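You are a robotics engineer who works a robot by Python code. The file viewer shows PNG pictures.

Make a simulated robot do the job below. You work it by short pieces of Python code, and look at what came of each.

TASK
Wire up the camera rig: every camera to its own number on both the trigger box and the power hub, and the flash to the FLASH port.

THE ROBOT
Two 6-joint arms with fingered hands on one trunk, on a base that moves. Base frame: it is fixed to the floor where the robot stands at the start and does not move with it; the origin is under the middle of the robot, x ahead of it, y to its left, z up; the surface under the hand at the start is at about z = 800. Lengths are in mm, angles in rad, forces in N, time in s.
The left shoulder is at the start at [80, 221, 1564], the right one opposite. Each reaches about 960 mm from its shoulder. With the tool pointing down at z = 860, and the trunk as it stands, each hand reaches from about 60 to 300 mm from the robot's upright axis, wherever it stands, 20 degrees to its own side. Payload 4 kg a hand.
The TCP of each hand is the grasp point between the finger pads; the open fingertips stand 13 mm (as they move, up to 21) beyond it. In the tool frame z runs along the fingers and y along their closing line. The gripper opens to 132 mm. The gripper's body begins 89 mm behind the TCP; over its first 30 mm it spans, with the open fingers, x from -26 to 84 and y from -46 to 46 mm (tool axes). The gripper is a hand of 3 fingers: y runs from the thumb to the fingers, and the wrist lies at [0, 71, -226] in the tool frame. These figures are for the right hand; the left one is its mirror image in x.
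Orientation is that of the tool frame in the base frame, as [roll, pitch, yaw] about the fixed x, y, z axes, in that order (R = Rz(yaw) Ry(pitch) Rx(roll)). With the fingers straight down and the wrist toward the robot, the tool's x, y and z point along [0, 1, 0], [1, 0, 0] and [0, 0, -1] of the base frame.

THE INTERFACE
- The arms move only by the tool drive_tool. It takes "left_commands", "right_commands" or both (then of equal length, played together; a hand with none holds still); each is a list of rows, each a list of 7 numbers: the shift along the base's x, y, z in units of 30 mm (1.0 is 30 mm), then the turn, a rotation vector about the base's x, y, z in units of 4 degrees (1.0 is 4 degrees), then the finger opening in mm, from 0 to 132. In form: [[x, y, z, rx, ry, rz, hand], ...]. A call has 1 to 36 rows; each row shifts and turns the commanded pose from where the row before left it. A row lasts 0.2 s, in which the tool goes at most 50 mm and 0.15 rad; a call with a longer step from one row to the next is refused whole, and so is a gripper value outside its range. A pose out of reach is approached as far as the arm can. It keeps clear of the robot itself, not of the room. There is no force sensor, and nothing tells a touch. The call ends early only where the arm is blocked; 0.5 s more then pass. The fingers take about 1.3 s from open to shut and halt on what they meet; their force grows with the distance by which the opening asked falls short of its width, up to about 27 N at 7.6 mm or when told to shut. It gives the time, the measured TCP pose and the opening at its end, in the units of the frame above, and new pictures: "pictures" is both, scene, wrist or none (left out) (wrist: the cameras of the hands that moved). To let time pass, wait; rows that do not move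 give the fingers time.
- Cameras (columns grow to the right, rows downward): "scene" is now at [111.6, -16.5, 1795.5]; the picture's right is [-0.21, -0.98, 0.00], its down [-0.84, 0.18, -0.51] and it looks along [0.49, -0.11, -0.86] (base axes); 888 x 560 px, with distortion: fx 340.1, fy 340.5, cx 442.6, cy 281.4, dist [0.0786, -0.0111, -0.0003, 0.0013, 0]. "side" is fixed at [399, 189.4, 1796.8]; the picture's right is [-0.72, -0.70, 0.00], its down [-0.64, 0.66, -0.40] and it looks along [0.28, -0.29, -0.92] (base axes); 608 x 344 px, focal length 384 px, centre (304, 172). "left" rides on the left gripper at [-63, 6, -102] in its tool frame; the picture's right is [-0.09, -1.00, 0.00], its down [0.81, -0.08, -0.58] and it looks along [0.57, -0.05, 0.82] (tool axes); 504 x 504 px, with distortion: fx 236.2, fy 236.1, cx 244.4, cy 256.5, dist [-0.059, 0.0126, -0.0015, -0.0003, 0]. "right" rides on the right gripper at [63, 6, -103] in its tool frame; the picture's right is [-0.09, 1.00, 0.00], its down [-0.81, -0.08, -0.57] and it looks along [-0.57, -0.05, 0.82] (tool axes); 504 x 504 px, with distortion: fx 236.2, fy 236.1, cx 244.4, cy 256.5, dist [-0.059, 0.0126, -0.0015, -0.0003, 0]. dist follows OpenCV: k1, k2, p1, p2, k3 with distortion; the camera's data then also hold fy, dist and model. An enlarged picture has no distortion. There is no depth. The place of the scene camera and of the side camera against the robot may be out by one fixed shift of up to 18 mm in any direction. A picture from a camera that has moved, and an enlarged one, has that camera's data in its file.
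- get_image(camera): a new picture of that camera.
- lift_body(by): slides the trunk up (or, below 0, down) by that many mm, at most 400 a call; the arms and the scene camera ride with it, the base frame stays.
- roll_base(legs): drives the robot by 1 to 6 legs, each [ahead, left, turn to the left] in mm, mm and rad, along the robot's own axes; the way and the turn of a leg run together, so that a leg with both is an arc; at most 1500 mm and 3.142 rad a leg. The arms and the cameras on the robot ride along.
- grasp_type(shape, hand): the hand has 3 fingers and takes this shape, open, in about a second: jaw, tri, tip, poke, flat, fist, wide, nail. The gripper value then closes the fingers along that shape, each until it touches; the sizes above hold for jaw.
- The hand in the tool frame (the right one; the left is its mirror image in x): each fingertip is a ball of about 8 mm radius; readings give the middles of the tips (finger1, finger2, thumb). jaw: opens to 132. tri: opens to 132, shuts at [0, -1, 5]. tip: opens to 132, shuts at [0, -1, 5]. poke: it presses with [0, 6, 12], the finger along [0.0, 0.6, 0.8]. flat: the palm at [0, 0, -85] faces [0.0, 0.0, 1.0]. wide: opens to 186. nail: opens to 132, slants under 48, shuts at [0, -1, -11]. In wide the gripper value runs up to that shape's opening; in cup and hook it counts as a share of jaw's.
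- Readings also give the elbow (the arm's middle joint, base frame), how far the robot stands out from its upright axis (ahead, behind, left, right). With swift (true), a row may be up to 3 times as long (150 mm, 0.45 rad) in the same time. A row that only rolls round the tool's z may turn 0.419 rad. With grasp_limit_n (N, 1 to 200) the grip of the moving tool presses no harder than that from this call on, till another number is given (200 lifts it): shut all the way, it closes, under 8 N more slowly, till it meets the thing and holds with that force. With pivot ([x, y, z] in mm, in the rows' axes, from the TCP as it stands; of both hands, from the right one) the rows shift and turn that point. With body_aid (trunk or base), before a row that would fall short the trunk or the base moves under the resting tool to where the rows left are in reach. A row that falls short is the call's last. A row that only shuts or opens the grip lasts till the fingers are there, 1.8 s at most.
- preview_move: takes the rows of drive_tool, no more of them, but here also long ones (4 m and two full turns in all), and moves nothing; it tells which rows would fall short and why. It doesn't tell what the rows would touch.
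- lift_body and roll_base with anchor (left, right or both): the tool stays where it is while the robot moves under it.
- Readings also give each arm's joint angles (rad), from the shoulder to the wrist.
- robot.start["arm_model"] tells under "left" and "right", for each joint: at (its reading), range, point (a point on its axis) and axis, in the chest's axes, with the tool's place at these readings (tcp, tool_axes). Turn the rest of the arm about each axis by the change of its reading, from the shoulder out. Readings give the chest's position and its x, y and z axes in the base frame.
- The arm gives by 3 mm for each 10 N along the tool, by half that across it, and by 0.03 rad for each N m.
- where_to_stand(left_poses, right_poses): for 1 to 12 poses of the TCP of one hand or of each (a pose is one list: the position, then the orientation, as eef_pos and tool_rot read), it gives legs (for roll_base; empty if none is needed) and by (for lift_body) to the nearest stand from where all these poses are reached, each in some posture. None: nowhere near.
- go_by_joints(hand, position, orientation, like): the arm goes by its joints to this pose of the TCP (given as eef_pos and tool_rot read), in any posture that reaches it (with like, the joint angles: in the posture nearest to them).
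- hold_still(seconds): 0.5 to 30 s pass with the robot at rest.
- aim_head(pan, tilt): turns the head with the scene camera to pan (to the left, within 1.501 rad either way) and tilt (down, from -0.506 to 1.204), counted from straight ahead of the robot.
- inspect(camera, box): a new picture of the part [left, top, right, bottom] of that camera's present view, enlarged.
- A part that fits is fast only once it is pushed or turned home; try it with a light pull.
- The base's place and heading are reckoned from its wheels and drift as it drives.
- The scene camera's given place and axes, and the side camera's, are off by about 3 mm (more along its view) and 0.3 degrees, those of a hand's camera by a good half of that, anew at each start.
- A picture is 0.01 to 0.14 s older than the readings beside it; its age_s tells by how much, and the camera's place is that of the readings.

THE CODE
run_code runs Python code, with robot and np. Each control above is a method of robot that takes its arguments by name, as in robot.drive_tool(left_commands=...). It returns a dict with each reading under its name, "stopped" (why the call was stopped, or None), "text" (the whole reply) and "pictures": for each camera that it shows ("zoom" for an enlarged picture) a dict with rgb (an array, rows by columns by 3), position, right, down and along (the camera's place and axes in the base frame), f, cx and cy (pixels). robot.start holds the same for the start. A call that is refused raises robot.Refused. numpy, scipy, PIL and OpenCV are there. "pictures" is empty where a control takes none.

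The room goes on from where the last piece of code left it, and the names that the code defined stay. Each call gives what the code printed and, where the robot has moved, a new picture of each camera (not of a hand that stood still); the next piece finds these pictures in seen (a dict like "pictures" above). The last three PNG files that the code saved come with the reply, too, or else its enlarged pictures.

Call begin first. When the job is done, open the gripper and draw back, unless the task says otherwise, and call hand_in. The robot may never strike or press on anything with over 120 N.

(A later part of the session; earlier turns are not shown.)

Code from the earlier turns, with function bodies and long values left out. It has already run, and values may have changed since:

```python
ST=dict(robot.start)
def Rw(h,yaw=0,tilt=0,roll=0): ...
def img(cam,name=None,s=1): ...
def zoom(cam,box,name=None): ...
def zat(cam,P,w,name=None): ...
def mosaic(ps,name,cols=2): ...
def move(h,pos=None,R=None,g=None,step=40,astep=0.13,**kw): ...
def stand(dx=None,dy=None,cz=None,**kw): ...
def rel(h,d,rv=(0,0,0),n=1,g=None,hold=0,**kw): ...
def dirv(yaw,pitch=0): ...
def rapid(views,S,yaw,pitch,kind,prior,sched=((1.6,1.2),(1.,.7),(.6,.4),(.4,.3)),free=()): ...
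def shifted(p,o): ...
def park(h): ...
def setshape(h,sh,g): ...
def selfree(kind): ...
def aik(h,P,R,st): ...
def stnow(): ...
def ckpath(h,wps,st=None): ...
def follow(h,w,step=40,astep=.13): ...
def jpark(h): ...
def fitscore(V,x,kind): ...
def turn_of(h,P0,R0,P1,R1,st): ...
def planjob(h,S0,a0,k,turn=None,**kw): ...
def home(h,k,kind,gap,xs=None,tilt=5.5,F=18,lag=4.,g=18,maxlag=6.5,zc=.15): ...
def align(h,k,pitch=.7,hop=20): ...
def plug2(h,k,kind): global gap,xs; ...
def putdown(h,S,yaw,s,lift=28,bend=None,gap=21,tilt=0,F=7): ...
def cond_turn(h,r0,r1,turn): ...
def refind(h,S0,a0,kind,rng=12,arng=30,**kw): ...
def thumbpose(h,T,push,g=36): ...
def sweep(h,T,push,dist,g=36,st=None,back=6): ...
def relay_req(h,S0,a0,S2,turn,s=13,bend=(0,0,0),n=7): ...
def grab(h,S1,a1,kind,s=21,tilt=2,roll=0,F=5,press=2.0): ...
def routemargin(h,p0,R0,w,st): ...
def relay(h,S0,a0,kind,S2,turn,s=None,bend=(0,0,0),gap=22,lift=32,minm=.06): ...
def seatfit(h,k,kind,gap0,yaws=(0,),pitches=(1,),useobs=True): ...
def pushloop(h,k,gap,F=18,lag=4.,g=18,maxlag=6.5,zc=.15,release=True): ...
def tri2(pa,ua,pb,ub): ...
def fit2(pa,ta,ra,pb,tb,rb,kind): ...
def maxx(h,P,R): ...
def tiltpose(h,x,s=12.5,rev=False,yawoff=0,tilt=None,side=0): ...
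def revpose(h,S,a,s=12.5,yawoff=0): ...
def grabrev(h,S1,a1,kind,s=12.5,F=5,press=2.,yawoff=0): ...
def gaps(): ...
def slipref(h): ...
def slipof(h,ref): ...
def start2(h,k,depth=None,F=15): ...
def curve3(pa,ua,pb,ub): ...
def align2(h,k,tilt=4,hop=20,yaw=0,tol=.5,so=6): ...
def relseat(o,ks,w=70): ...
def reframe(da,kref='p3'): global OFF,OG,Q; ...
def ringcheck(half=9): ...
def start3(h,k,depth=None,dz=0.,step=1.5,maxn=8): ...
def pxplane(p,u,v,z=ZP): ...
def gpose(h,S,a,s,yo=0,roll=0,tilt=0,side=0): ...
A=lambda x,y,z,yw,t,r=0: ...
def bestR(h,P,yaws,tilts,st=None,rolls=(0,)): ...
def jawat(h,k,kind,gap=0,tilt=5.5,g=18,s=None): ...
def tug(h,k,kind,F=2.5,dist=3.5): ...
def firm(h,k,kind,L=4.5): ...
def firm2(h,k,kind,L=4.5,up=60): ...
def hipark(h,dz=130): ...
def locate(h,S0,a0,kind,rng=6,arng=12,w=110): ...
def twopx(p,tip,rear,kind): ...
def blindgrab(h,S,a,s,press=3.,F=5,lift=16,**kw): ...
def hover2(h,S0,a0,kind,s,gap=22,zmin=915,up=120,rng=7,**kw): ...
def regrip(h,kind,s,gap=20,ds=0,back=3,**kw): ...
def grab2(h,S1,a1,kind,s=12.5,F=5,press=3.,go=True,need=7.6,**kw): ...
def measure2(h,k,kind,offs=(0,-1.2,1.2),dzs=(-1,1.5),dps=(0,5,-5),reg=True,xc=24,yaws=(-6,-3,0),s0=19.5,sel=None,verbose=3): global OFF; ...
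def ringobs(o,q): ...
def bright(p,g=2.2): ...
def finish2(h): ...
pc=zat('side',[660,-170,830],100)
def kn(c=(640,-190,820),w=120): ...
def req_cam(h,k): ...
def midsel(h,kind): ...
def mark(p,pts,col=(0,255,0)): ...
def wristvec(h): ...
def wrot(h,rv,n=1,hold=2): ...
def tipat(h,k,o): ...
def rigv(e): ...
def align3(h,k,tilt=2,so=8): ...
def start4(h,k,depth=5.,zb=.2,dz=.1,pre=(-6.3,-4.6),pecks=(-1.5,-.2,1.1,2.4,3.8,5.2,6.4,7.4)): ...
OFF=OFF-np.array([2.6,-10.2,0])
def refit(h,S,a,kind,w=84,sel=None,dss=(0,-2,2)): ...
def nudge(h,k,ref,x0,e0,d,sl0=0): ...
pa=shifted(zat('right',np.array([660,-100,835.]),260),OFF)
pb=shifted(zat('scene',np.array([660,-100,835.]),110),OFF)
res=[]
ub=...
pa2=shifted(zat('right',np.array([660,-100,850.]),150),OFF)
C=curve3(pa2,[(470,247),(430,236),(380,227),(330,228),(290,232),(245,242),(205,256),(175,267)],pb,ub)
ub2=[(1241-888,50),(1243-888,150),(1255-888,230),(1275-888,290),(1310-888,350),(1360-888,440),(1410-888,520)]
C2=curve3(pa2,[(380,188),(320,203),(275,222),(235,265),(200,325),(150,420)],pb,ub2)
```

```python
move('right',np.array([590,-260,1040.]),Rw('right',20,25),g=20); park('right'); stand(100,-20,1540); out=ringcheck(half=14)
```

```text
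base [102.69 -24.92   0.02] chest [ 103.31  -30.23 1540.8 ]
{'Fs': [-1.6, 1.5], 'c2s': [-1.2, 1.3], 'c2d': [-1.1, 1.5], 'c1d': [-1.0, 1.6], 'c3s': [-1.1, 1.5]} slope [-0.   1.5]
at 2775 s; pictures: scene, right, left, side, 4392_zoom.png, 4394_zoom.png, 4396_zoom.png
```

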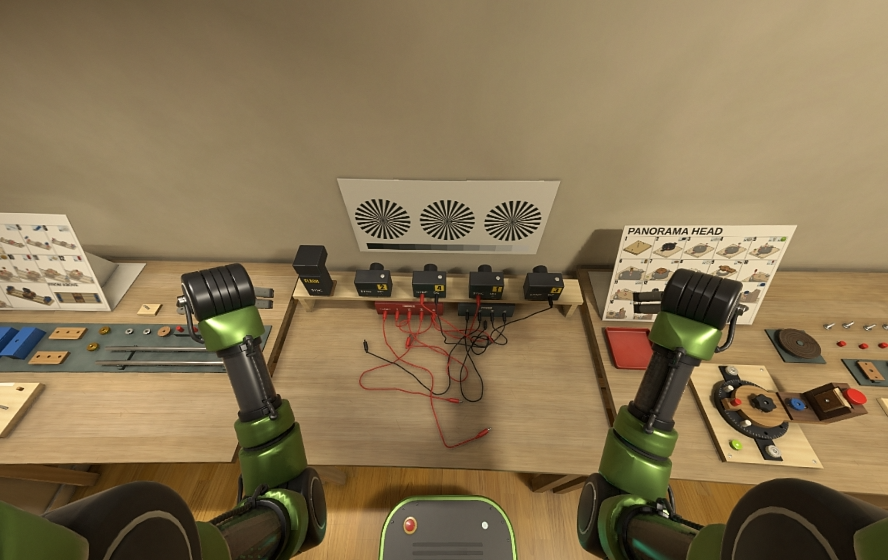

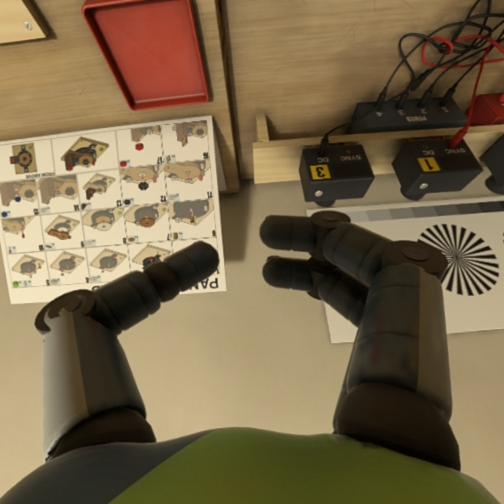

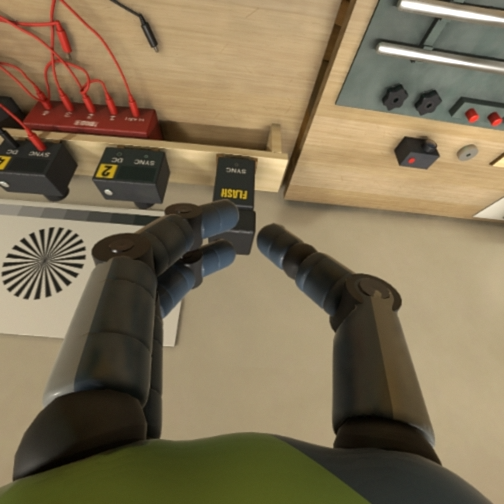

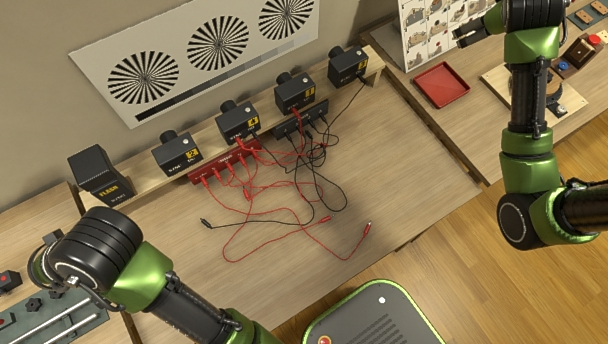

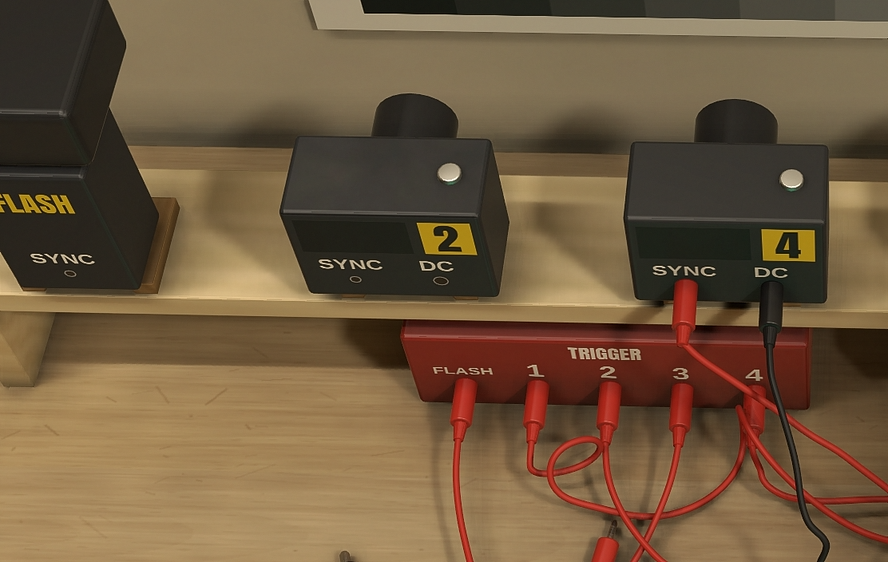

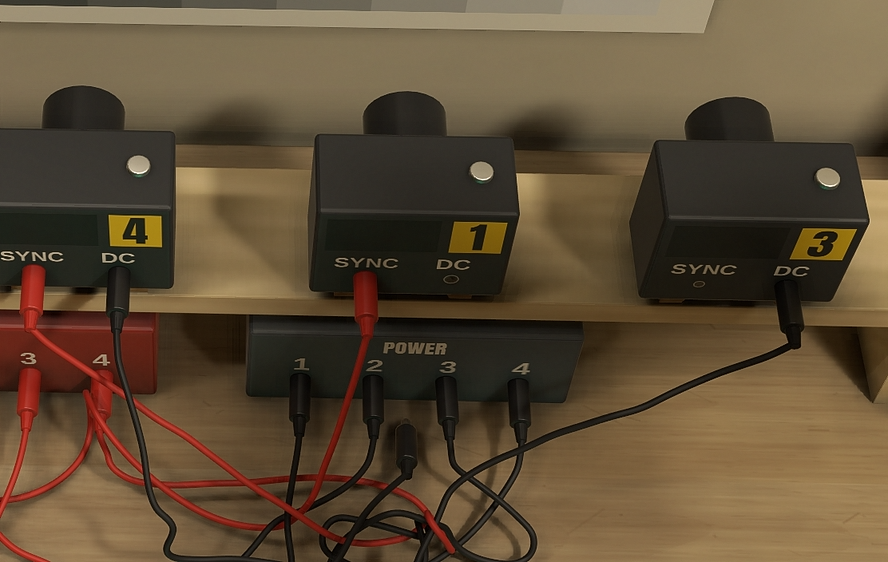

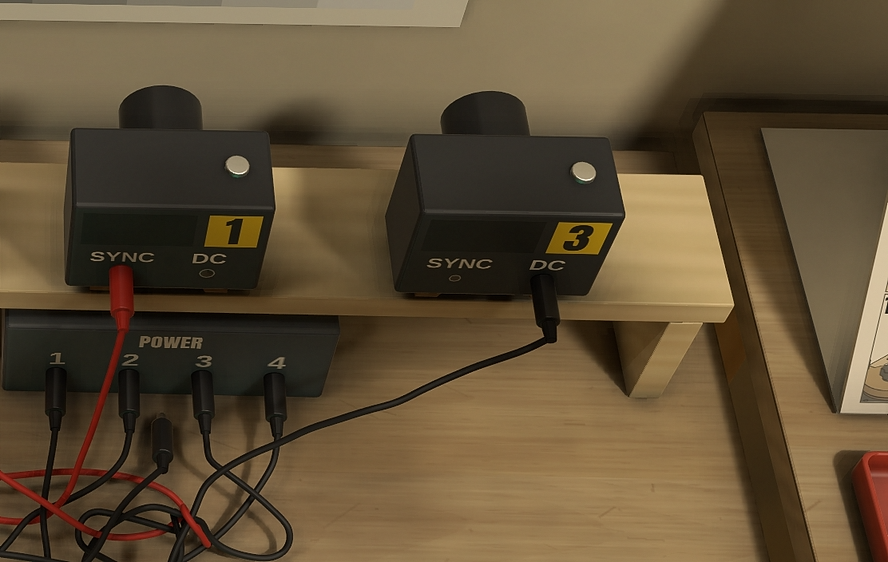

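```python
OFF=OFF-np.array([1.2,-1.1,0]); h='left'
Cp=np.array([630,-73.7,840.5]); R=Rw(h,-23,9,-14); P=Cp-OFF-R@[0,-.5,3.2]
w=[(np.array([600,40,1000.]),Rw(h,-10,15)),(P-R[:,2]*60,R),(P-R[:,2]*28,R)]; m=ckpath(h,w+[(P,R)]); print(m); assert m[0]>.03
setshape(h,'jaw',18); follow(h,w); rel(h,[0,0,0],hold=2)
p=shifted(zat(h,Cp-OFF,170),OFF); mosaic([mark(p,list(C)+[Cp]),mark(p,C2,(255,255,0))],'a.png',2)
```

```text
(0.19, array([-0.58,  0.36,  0.  ,  0.95, -0.49, -1.3 , -1.19]))
at 2781 s; pictures: scene, right, left, side, a.png
```

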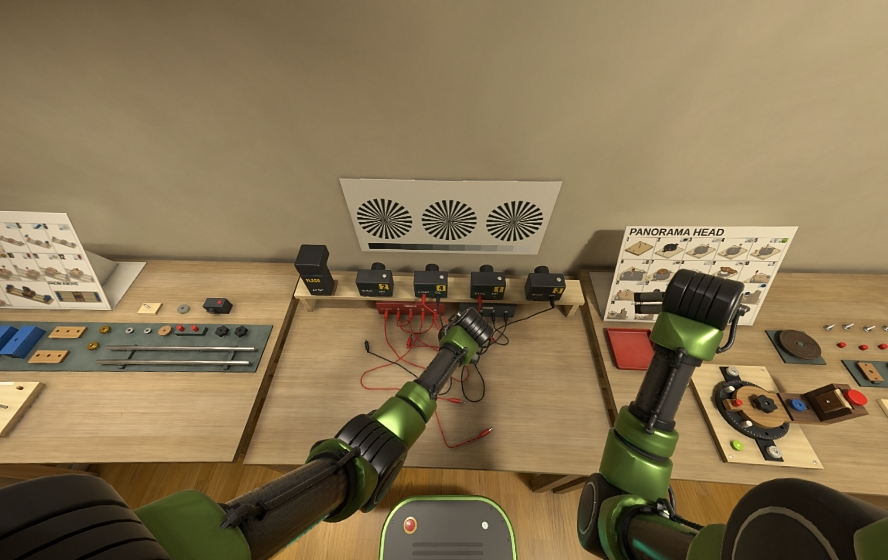

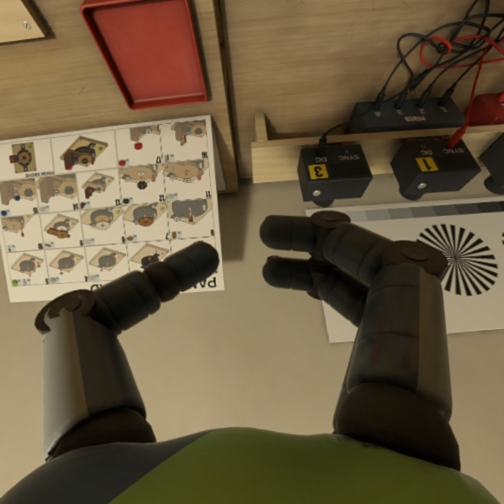

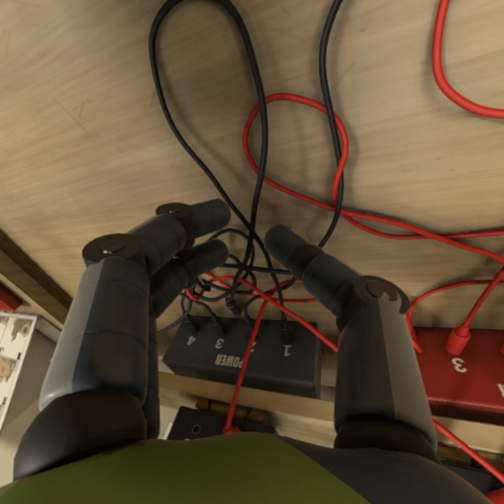

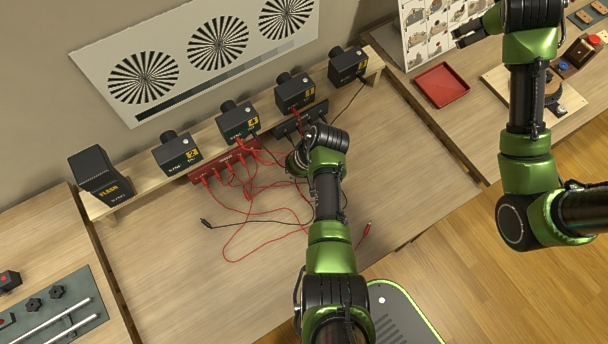

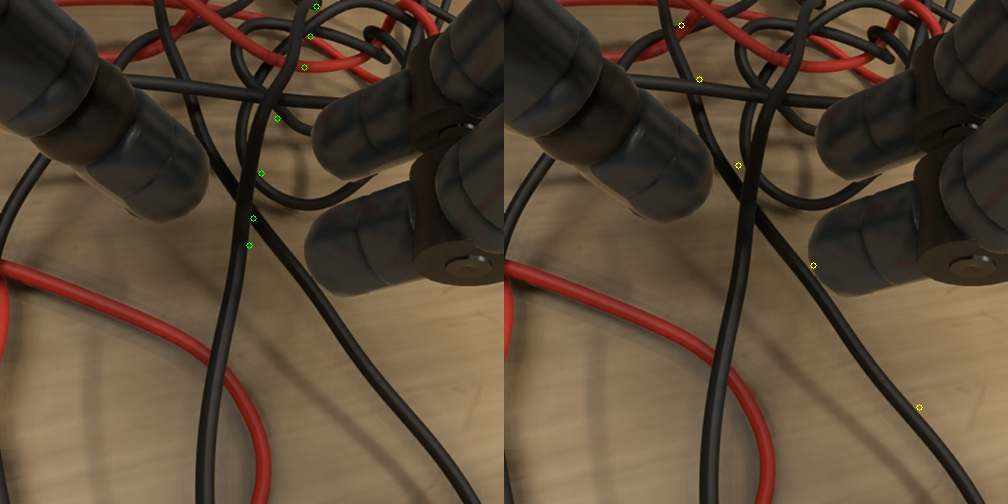

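```python
move(h,P+2*dirv(67),R,step=12); rel(h,[0,0,0],hold=2); a_=zoom(h,[150,130,370,350])
rel(h,[0,0,0],g=0,grasp_limit_n=8,hold=2); b_=zoom(h,[150,130,370,350]); print(ST[h+'_finger_gap']); rel(h,[-3,0,14],n=2,hold=2); mosaic([bright(a_),bright(b_),bright(zoom(h,[150,130,370,350]))],'a.png',3)
```

```text
0.0
at 2786 s; pictures: scene, left, side, a.png
```

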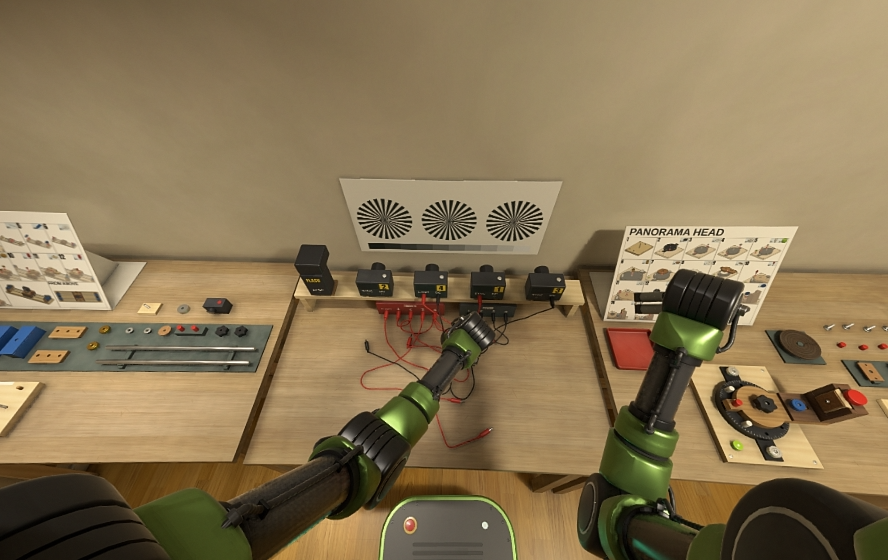

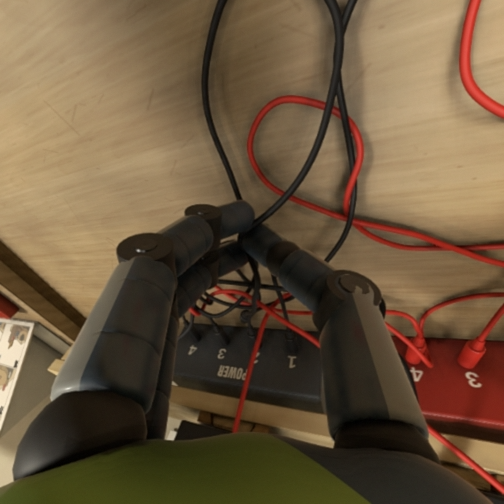

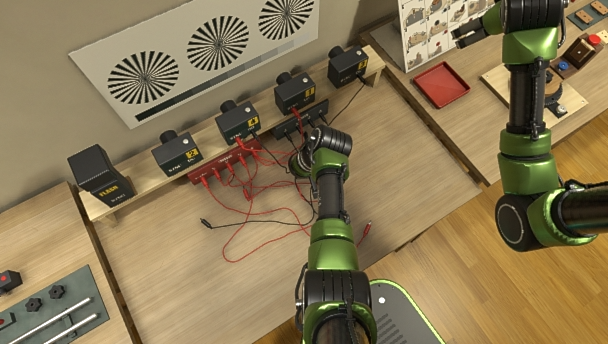

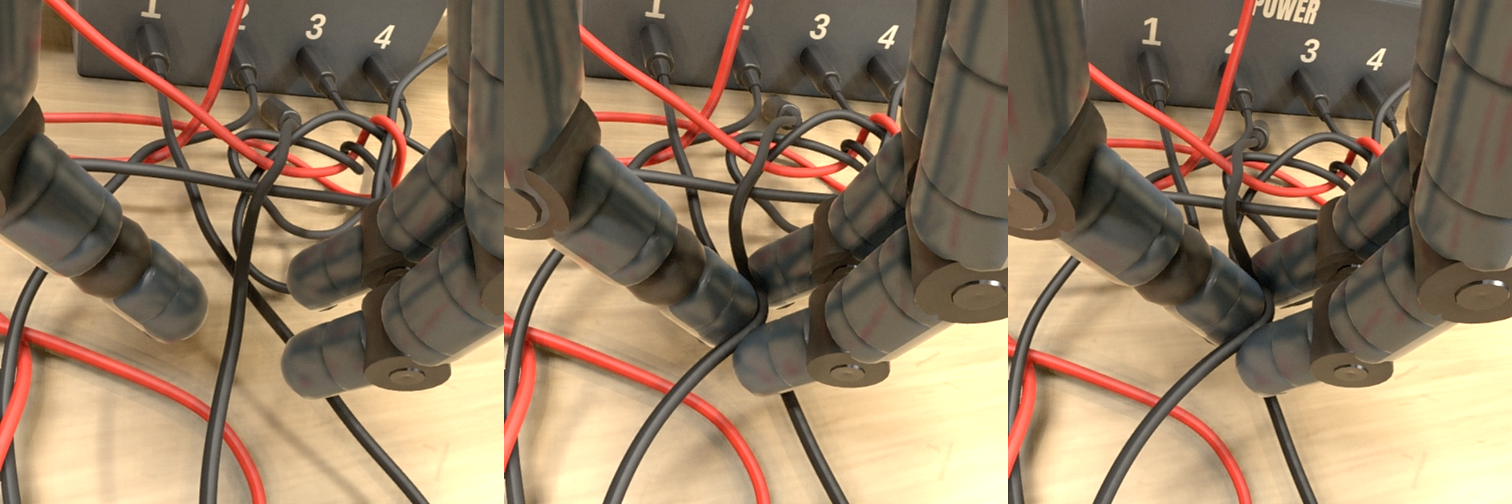

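```python
w=[(np.array([640,-92,915.]),Rw(h,-25,10,-12)),(np.array([655,-112,975.]),Rw(h,-25,5,-12)),(np.array([655,-125,1025.]),Rw(h,-25,5,-12))]; m=ckpath(h,w); print(m); assert m[0]>.02
ims=[]
for a,b in w:
    move(h,a,b,step=10); rel(h,[0,0,0],hold=2); ims.append(zat('right',np.array([710,-130,890.]),150))
mosaic(ims,'a.png',3)
```

```text
(0.23, array([-0.64,  0.5 ,  0.  ,  1.27, -0.51, -1.78, -1.43]))
at 2794 s; pictures: scene, left, side, a.png
```

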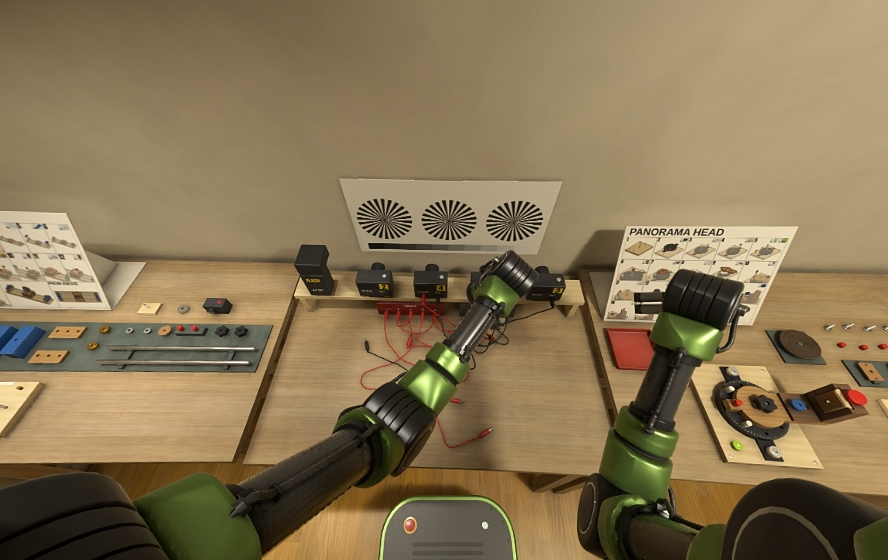

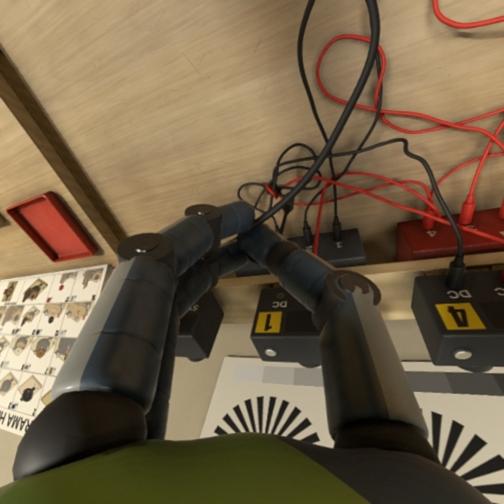

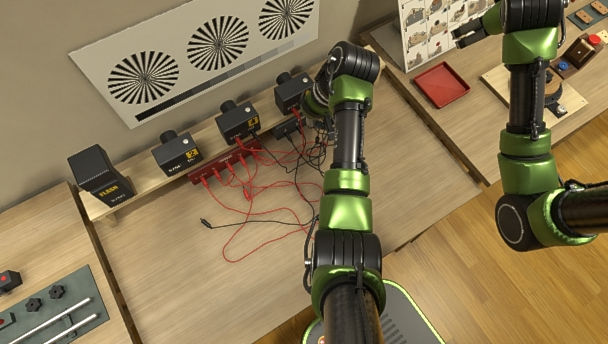

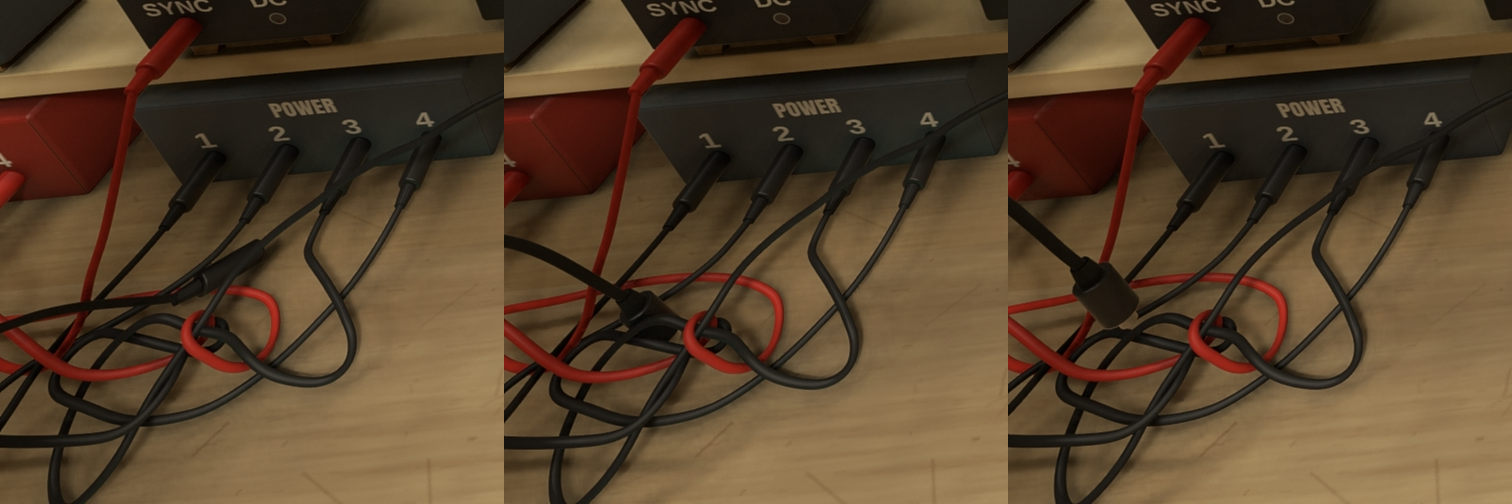

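```python
w=[(np.array([645,-130,1050.]),Rw(h,-28,5,-12)),(np.array([580,-190,1040.]),Rw(h,-55,5,-12)),(np.array([555,-225,1000.]),Rw(h,-70,10,-12)),(np.array([550,-215,965.]),Rw(h,-72,14,-12))]; m=ckpath(h,w); print(m); assert m[0]>.02
for a,b in w: move(h,a,b,step=12,astep=.07)
rel(h,[0,0,0],hold=4)
mosaic([zat('right',np.array([570,-260,860.]),300),zat('scene',np.array([570,-230,860.]),160)],'a.png',2)
```

```text
(0.18, array([-0.84,  0.3 ,  0.  ,  1.38, -0.38, -1.31, -1.85]))
at 2801 s; pictures: scene, left, side, a.png
```

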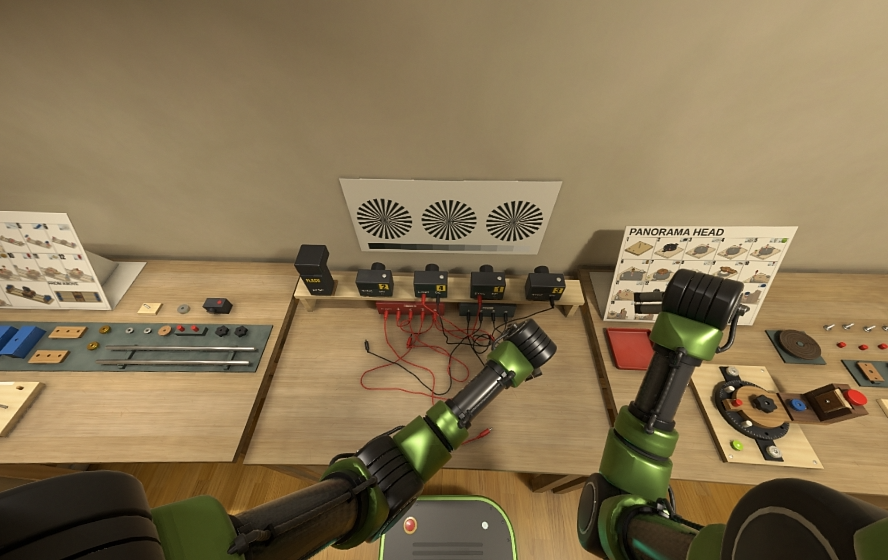

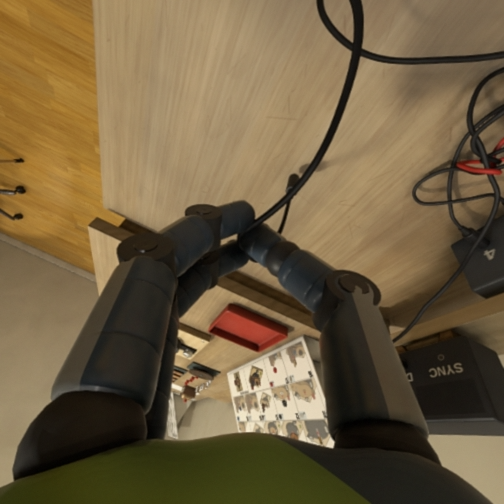

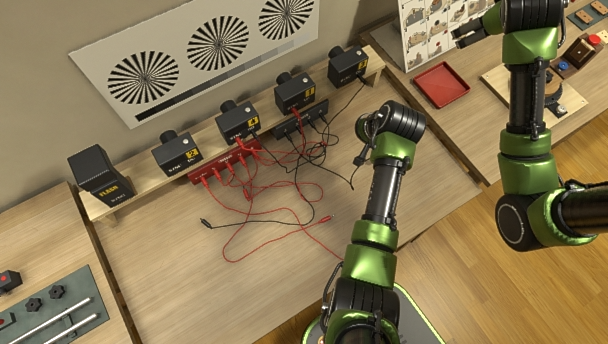

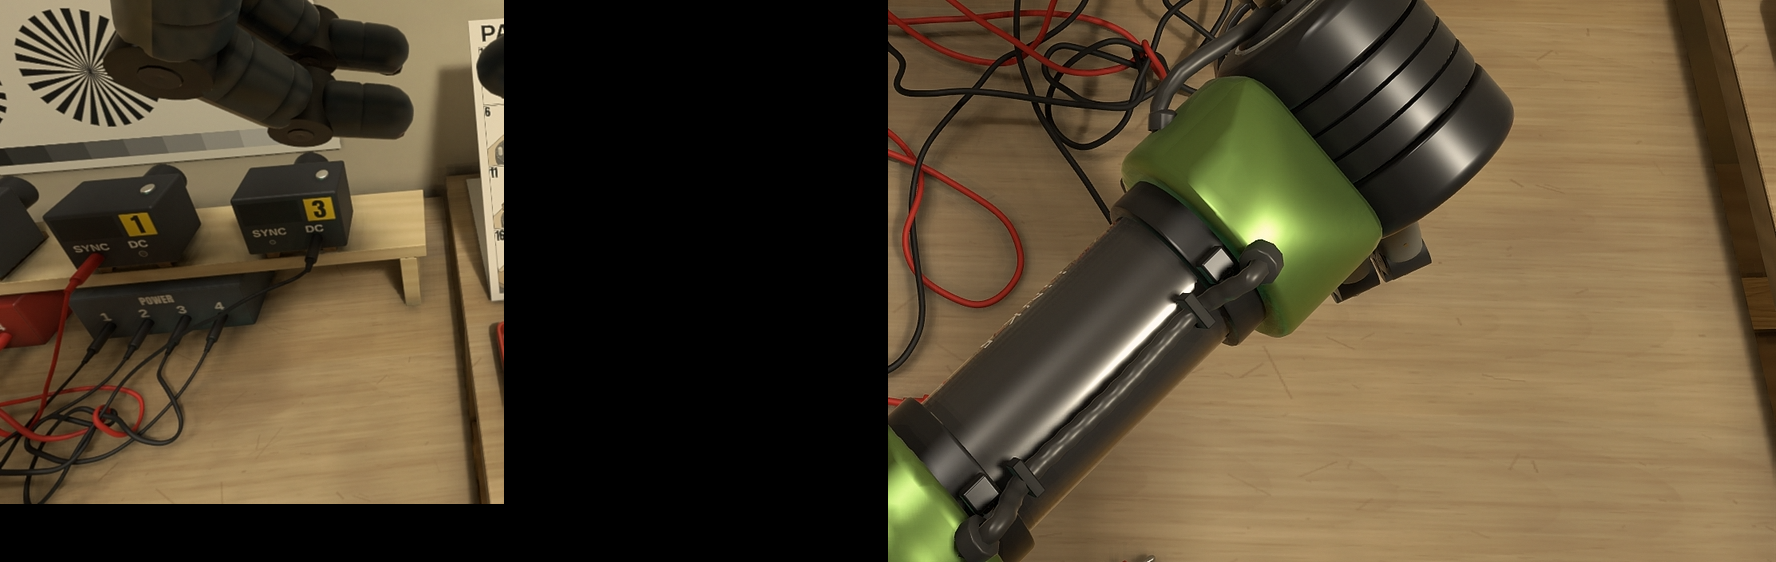

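```python
w=[(np.array([545,-190,940.]),Rw(h,-72,14,-12)),(np.array([535,-150,905.]),Rw(h,-72,18,-12))]; m=ckpath(h,w); print(m); assert m[0]>.02
for a,b in w: move(h,a,b,step=8,astep=.07)
rel(h,[0,0,0],hold=3)
w=[(np.array([560,-470,1000.]),Rw('right',20,30)),(np.array([570,-400,900.]),Rw('right',55,35))]; m=ckpath('right',w); print(m); assert m[0]>.02
setshape('right','jaw',40); follow('right',w); rel('right',[0,0,0],hold=2)
mosaic([img('right'),img('left')],'a.png',2)
```

```text
(0.22, array([-0.75,  0.11,  0.  ,  1.46, -0.34, -1.11, -1.85]))
(-1.0, array([ 0.71, -0.1 ,  0.  ,  1.56,  0.73, -0.85,  2.96]))
Traceback (most recent call last):
  File "code354", line 5, in <module>
    w=[(np.array([560,-470,1000.]),Rw('right',20,30)),(np.array([570,-400,900.]),Rw('right',55,35))]; m=ckpath('right',w); print(m); assert m[0]>.02
                                                                                                                                            ^^^^^^^^
AssertionError
at 2806 s; pictures: scene, left, side
```

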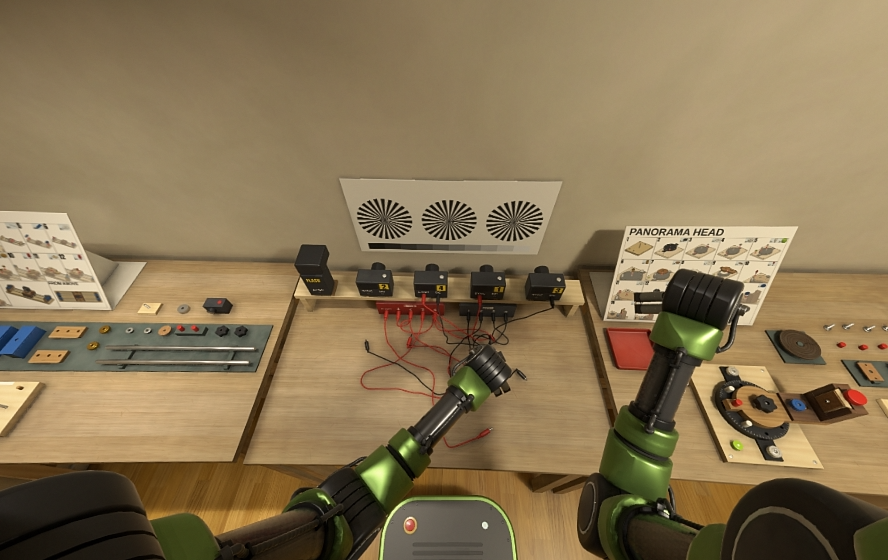

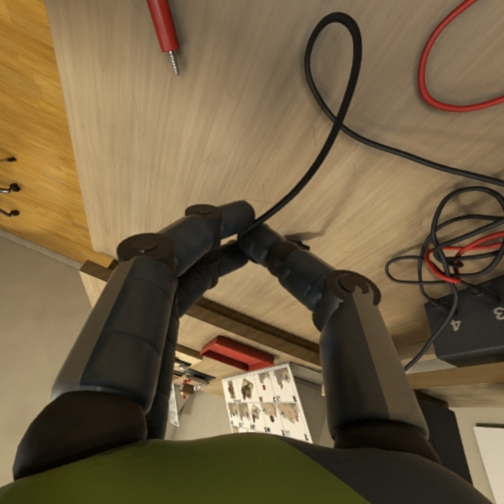

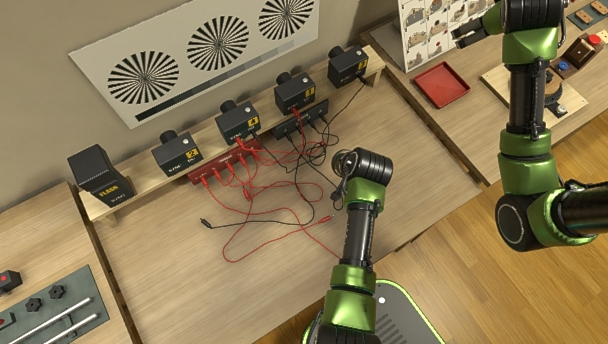

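```python
pb=shifted(zoom('scene',[490,350,560,394]),OFF); print(pxplane(pb,444,280,815))
Rg=Rw('right',-60,-22,20); w=[(np.array([610,-400,1050.]),Rw('right',-30,5,10)),(np.array([625,-320,930.]),Rg)]; m=ckpath('right',w); print(m)
mosaic([pb],'a.png',1)
```

```text
[ 604.76 -243.77  815.  ]
(-0.06, array([ 0.3 ,  0.34,  0.  ,  1.2 , -0.08, -2.02, -1.04]))
at 2806 s; pictures: a.png
```

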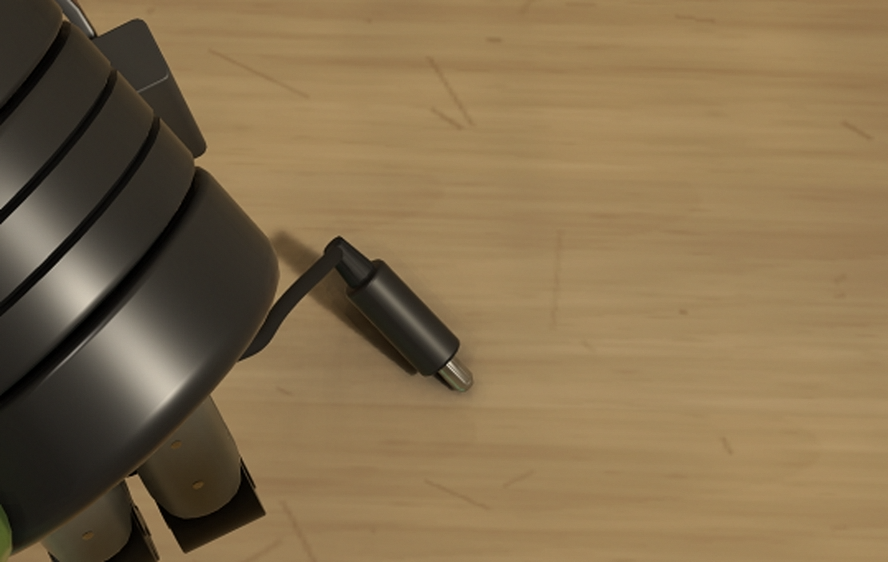

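```python
ims=[]
for a,b in [(np.array([528,-125,910.]),Rw(h,-78,18,-12)),(np.array([520,-98,912.]),Rw(h,-84,18,-12))]:
    print(ckpath(h,[(a,b)])[0]); move(h,a,b,step=6,astep=.05); rel(h,[0,0,0],hold=3); ims.append(zat('scene',np.array([590,-225,815.]),70))
mosaic(ims,'a.png',2)
```

```text
0.3
0.25
at 2811 s; pictures: scene, left, side, a.png
```

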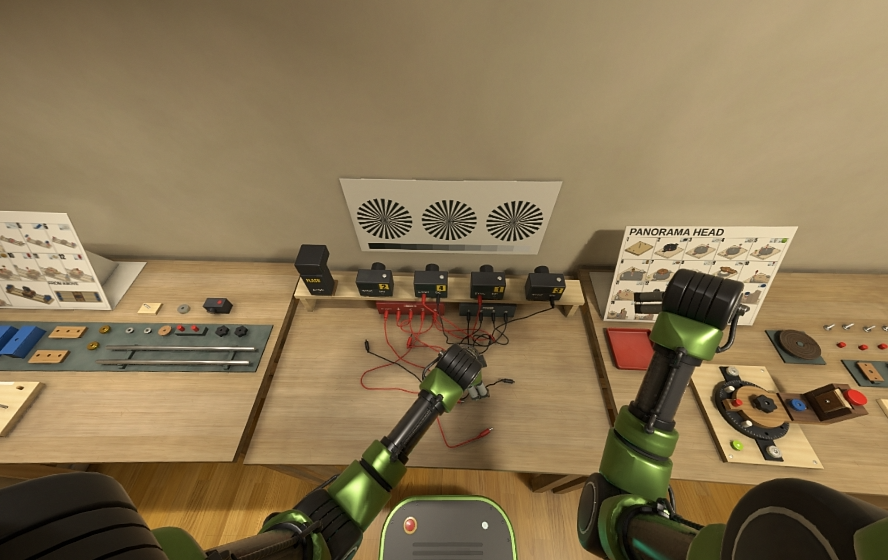

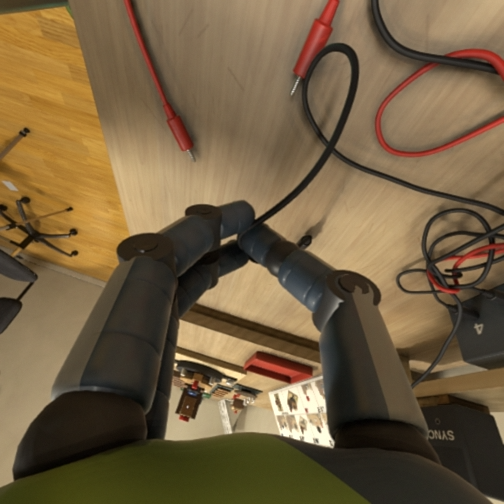

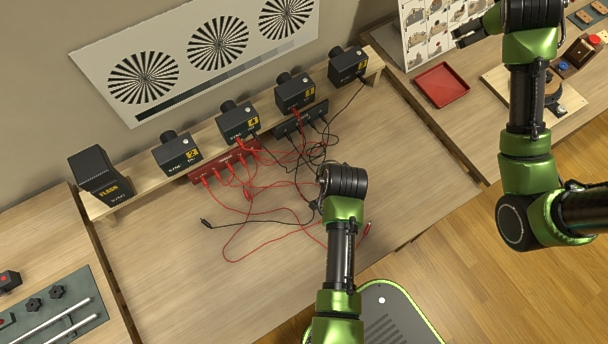

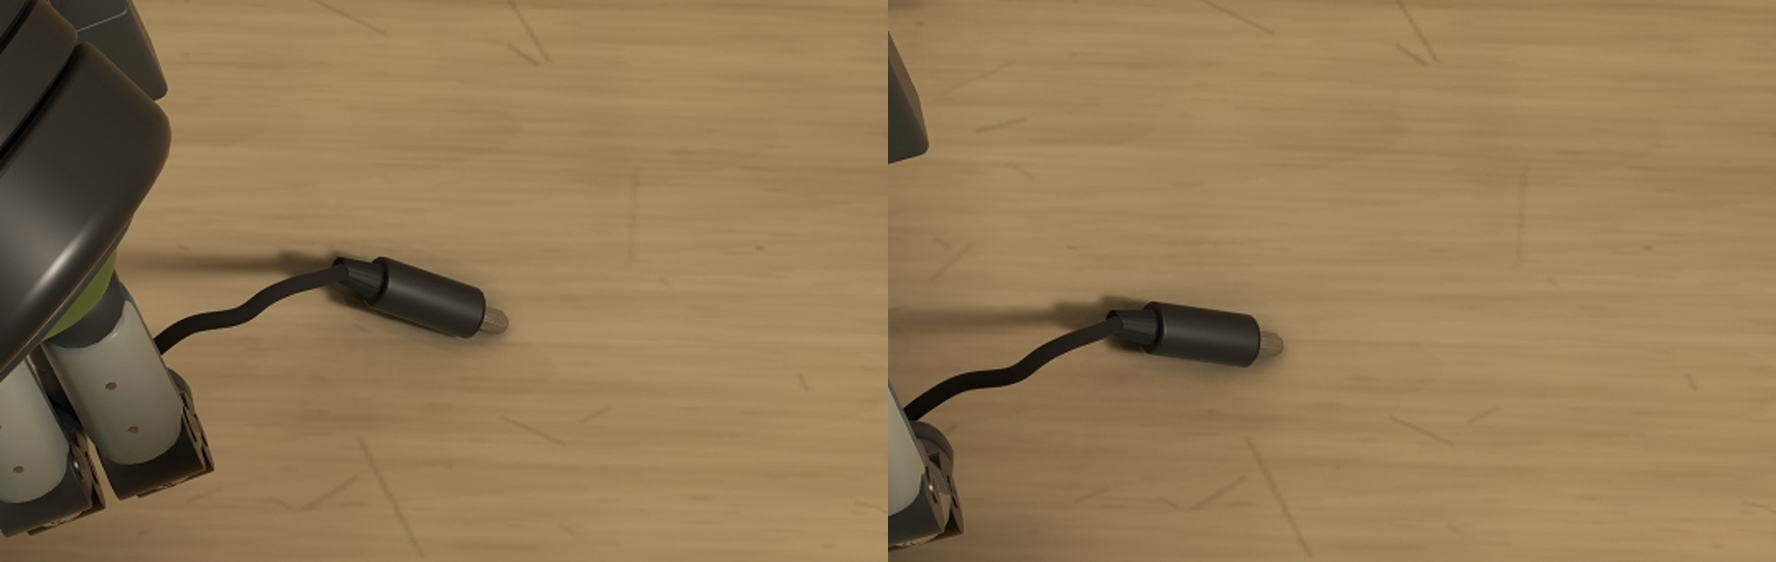

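```python
Rg=Rw('right',-85,-20,16); Pg=np.array([578,-215,822.])
w=[(np.array([600,-400,1050.]),Rw('right',-35,10,15)),(np.array([585,-310,940.]),Rw('right',-75,-8,22)),(Pg-Rg[:,2]*42,Rg)]; m=ckpath('right',w+[(Pg,Rg)]); print(m); assert m[0]>.02
setshape('right','jaw',24); follow('right',w); rel('right',[0,0,0],hold=2)
pa=zat('right',Pg+[0,-5,-3],130); pb=zat('scene',Pg,50); pc=zat('left',Pg,130); mosaic([pa,pb,pc],'a.png',2)
```

```text
(-0.05, array([ 0.11,  0.15,  0.  ,  1.15,  0.18, -1.79, -0.37]))
Traceback (most recent call last):
  File "code357", line 3, in <module>
    w=[(np.array([600,-400,1050.]),Rw('right',-35,10,15)),(np.array([585,-310,940.]),Rw('right',-75,-8,22)),(Pg-Rg[:,2]*42,Rg)]; m=ckpath('right',w+[(Pg,Rg)]); print(m); assert m[0]>.02
                                                                                                                                                                                 ^^^^^^^^
AssertionError
at 2811 s; pictures: none, as the robot has not moved
```

```python
Rg=Rw('right',-85,-20,22)
w=[(np.array([600,-400,1030.]),Rw('right',-35,20,22)),(np.array([585,-300,925.]),Rw('right',-78,-2,30)),(Pg-Rg[:,2]*40,Rg)]
print([round(float(aik('right',a,b,stnow())[0]),2) for a,b in w+[(Pg,Rg)]]); m=ckpath('right',w+[(Pg,Rg)]); print(m); assert m[0]>.02
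setshape('right','jaw',24); follow('right',w); rel('right',[0,0,0],hold=2)
pa=zat('right',Pg+[0,-5,-3],130); pb=zat('scene',Pg,50); pc=zat('left',Pg,130); mosaic([pa,pb,pc],'a.png',2)
```

```text
[0.24, 0.17, 0.17, 0.3]
(0.15, array([ 0.12,  0.08,  0.  ,  1.24,  0.19, -1.71, -0.4 ]))
at 2820 s; pictures: scene, right, side, a.png
```

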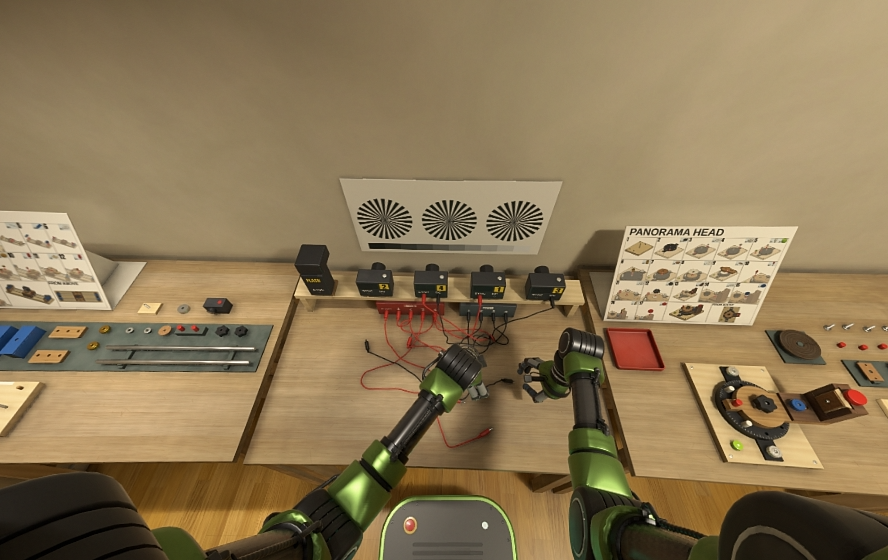

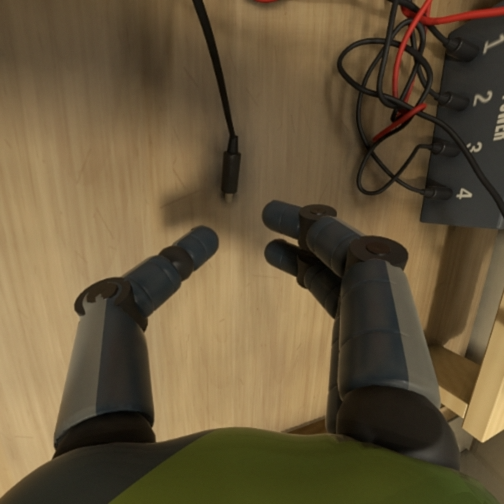

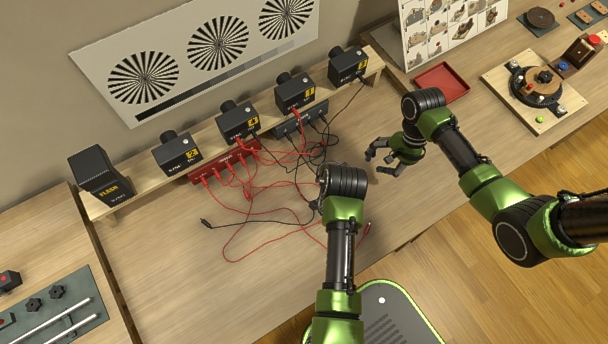

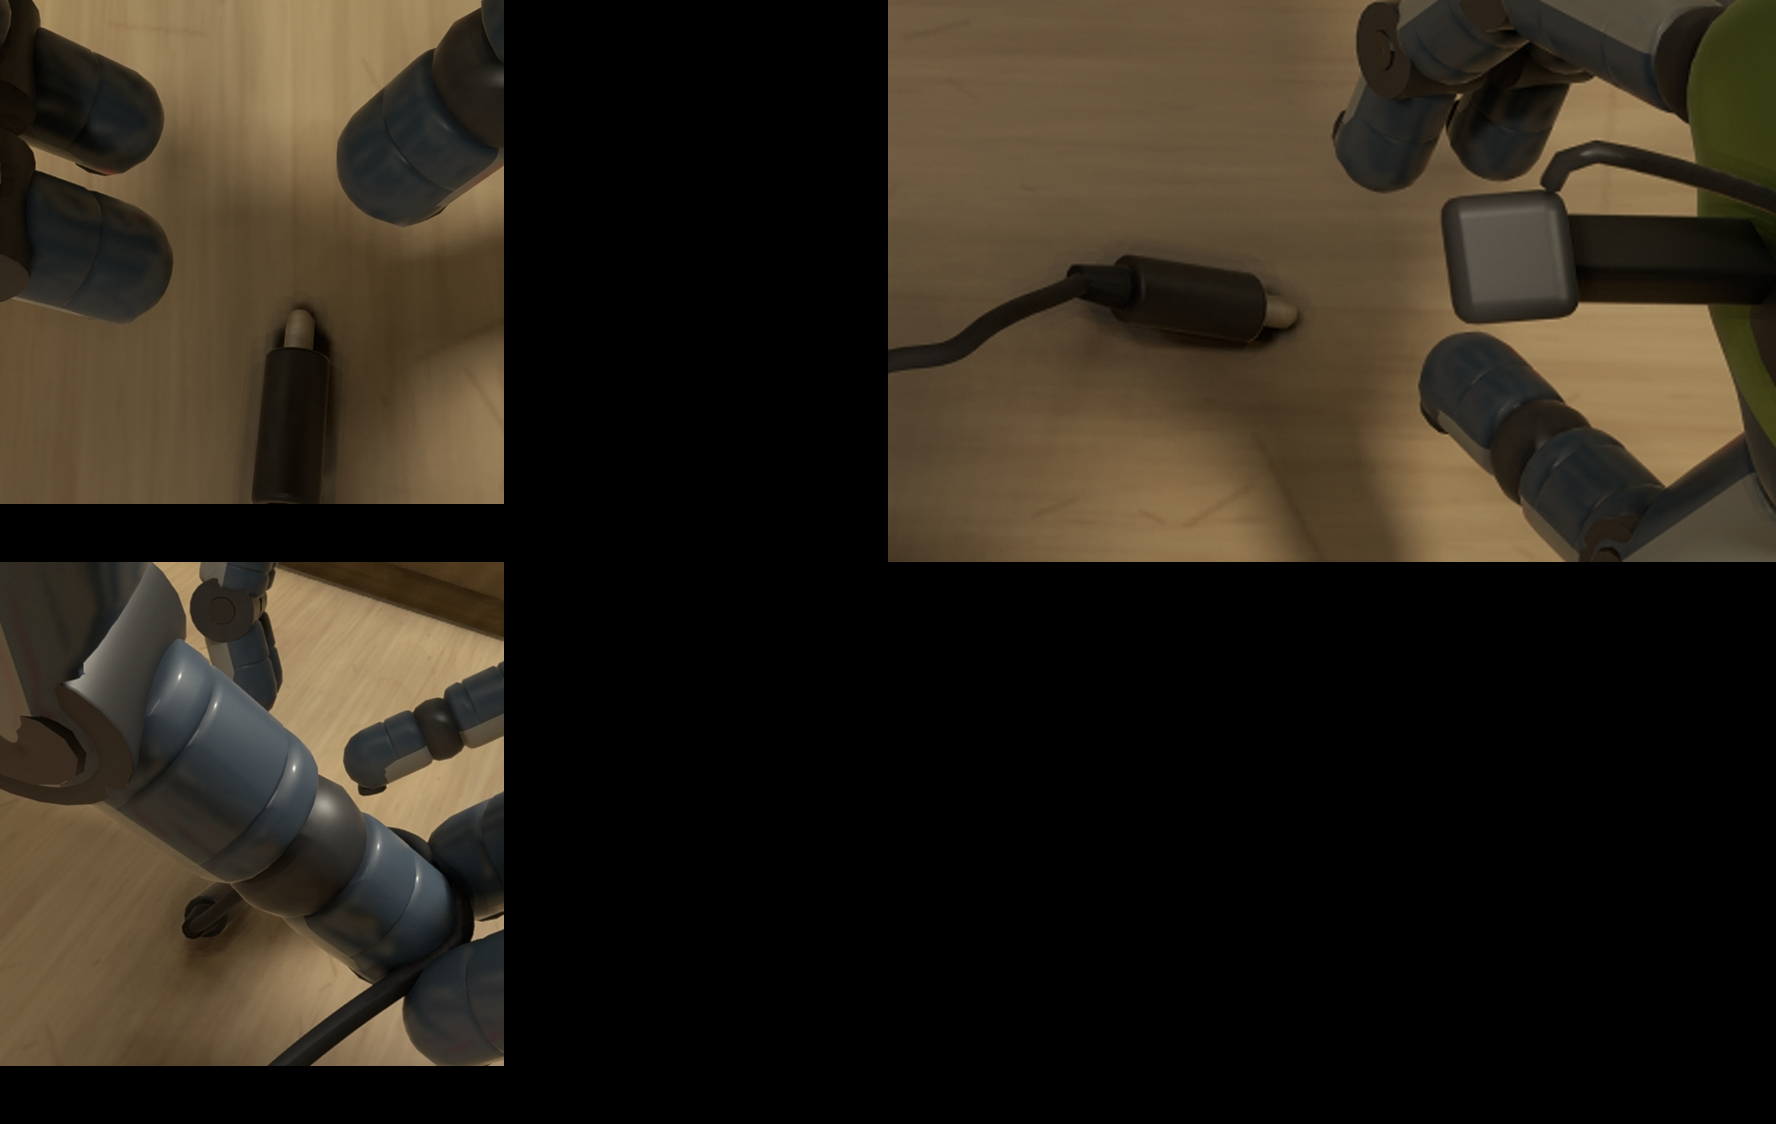

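```python
T0=pxplane(pa,300,308,804); pa=zat('right',T0+[0,22,8],100); mosaic([pa],'a.png',1); print(T0, pxplane(pb,1298-888,316,804))
c=[]
for pt in (-12,-22,-32):
    d=dirv(-88,pt); S=T0-9.5*d
    x,q,ims=rapid([(pa,selfree('K')+[('tip',),('pin',2,7)])],S,-88,pt,'K',[3,3,.5,6,6],sched=((2.4,1.8),(1.6,1.2),(1.,.7),(.5,.35))); print(x,q)
    V=[(pa,selfree('K')+[('tip',),('pin',2,7)]),(pb,selfree('K')[:3]+[('tip',),('rel',1),('rel',-1)])]
    x,q,ims=rapid(V,x[:3],x[3],x[4],'K',[3,3,3,6,6],sched=((2.4,1.8),(1.6,1.2),(1.,.7),(.5,.35))); print('  two',x,q,fitscore(V,x,'K'),'tip',x[:3]+9.5*dirv(x[3],x[4])); c.append((q,x,ims))
q,xg,ims=max(c,key=lambda r:r[0]); mosaic(ims,'a.png',2)
```

```text
[ 576.76 -209.52  804.  ] [ 577.57 -212.7   804.  ]
[ 577.08 -200.42  805.36  -89.38  -21.83] 0.9305555555555556
  two [ 576.62 -200.42  806.9   -89.37  -21.84] 0.8931297709923665 [0.93 0.42] tip [ 576.72 -209.24  803.37]
[ 577.09 -200.42  805.29  -89.34  -21.98] 0.9166666666666666
  two [ 576.62 -200.42  806.9   -89.37  -21.86] 0.8931297709923665 [0.93 0.42] tip [ 576.72 -209.23  803.36]
[ 576.73 -200.36  806.59  -89.65  -21.05] 0.875
  two [ 576.55 -200.42  807.15  -89.39  -21.92] 0.8931297709923665 [0.93 0.42] tip [ 576.64 -209.23  803.6 ]
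at 2820 s; pictures: a.png
```

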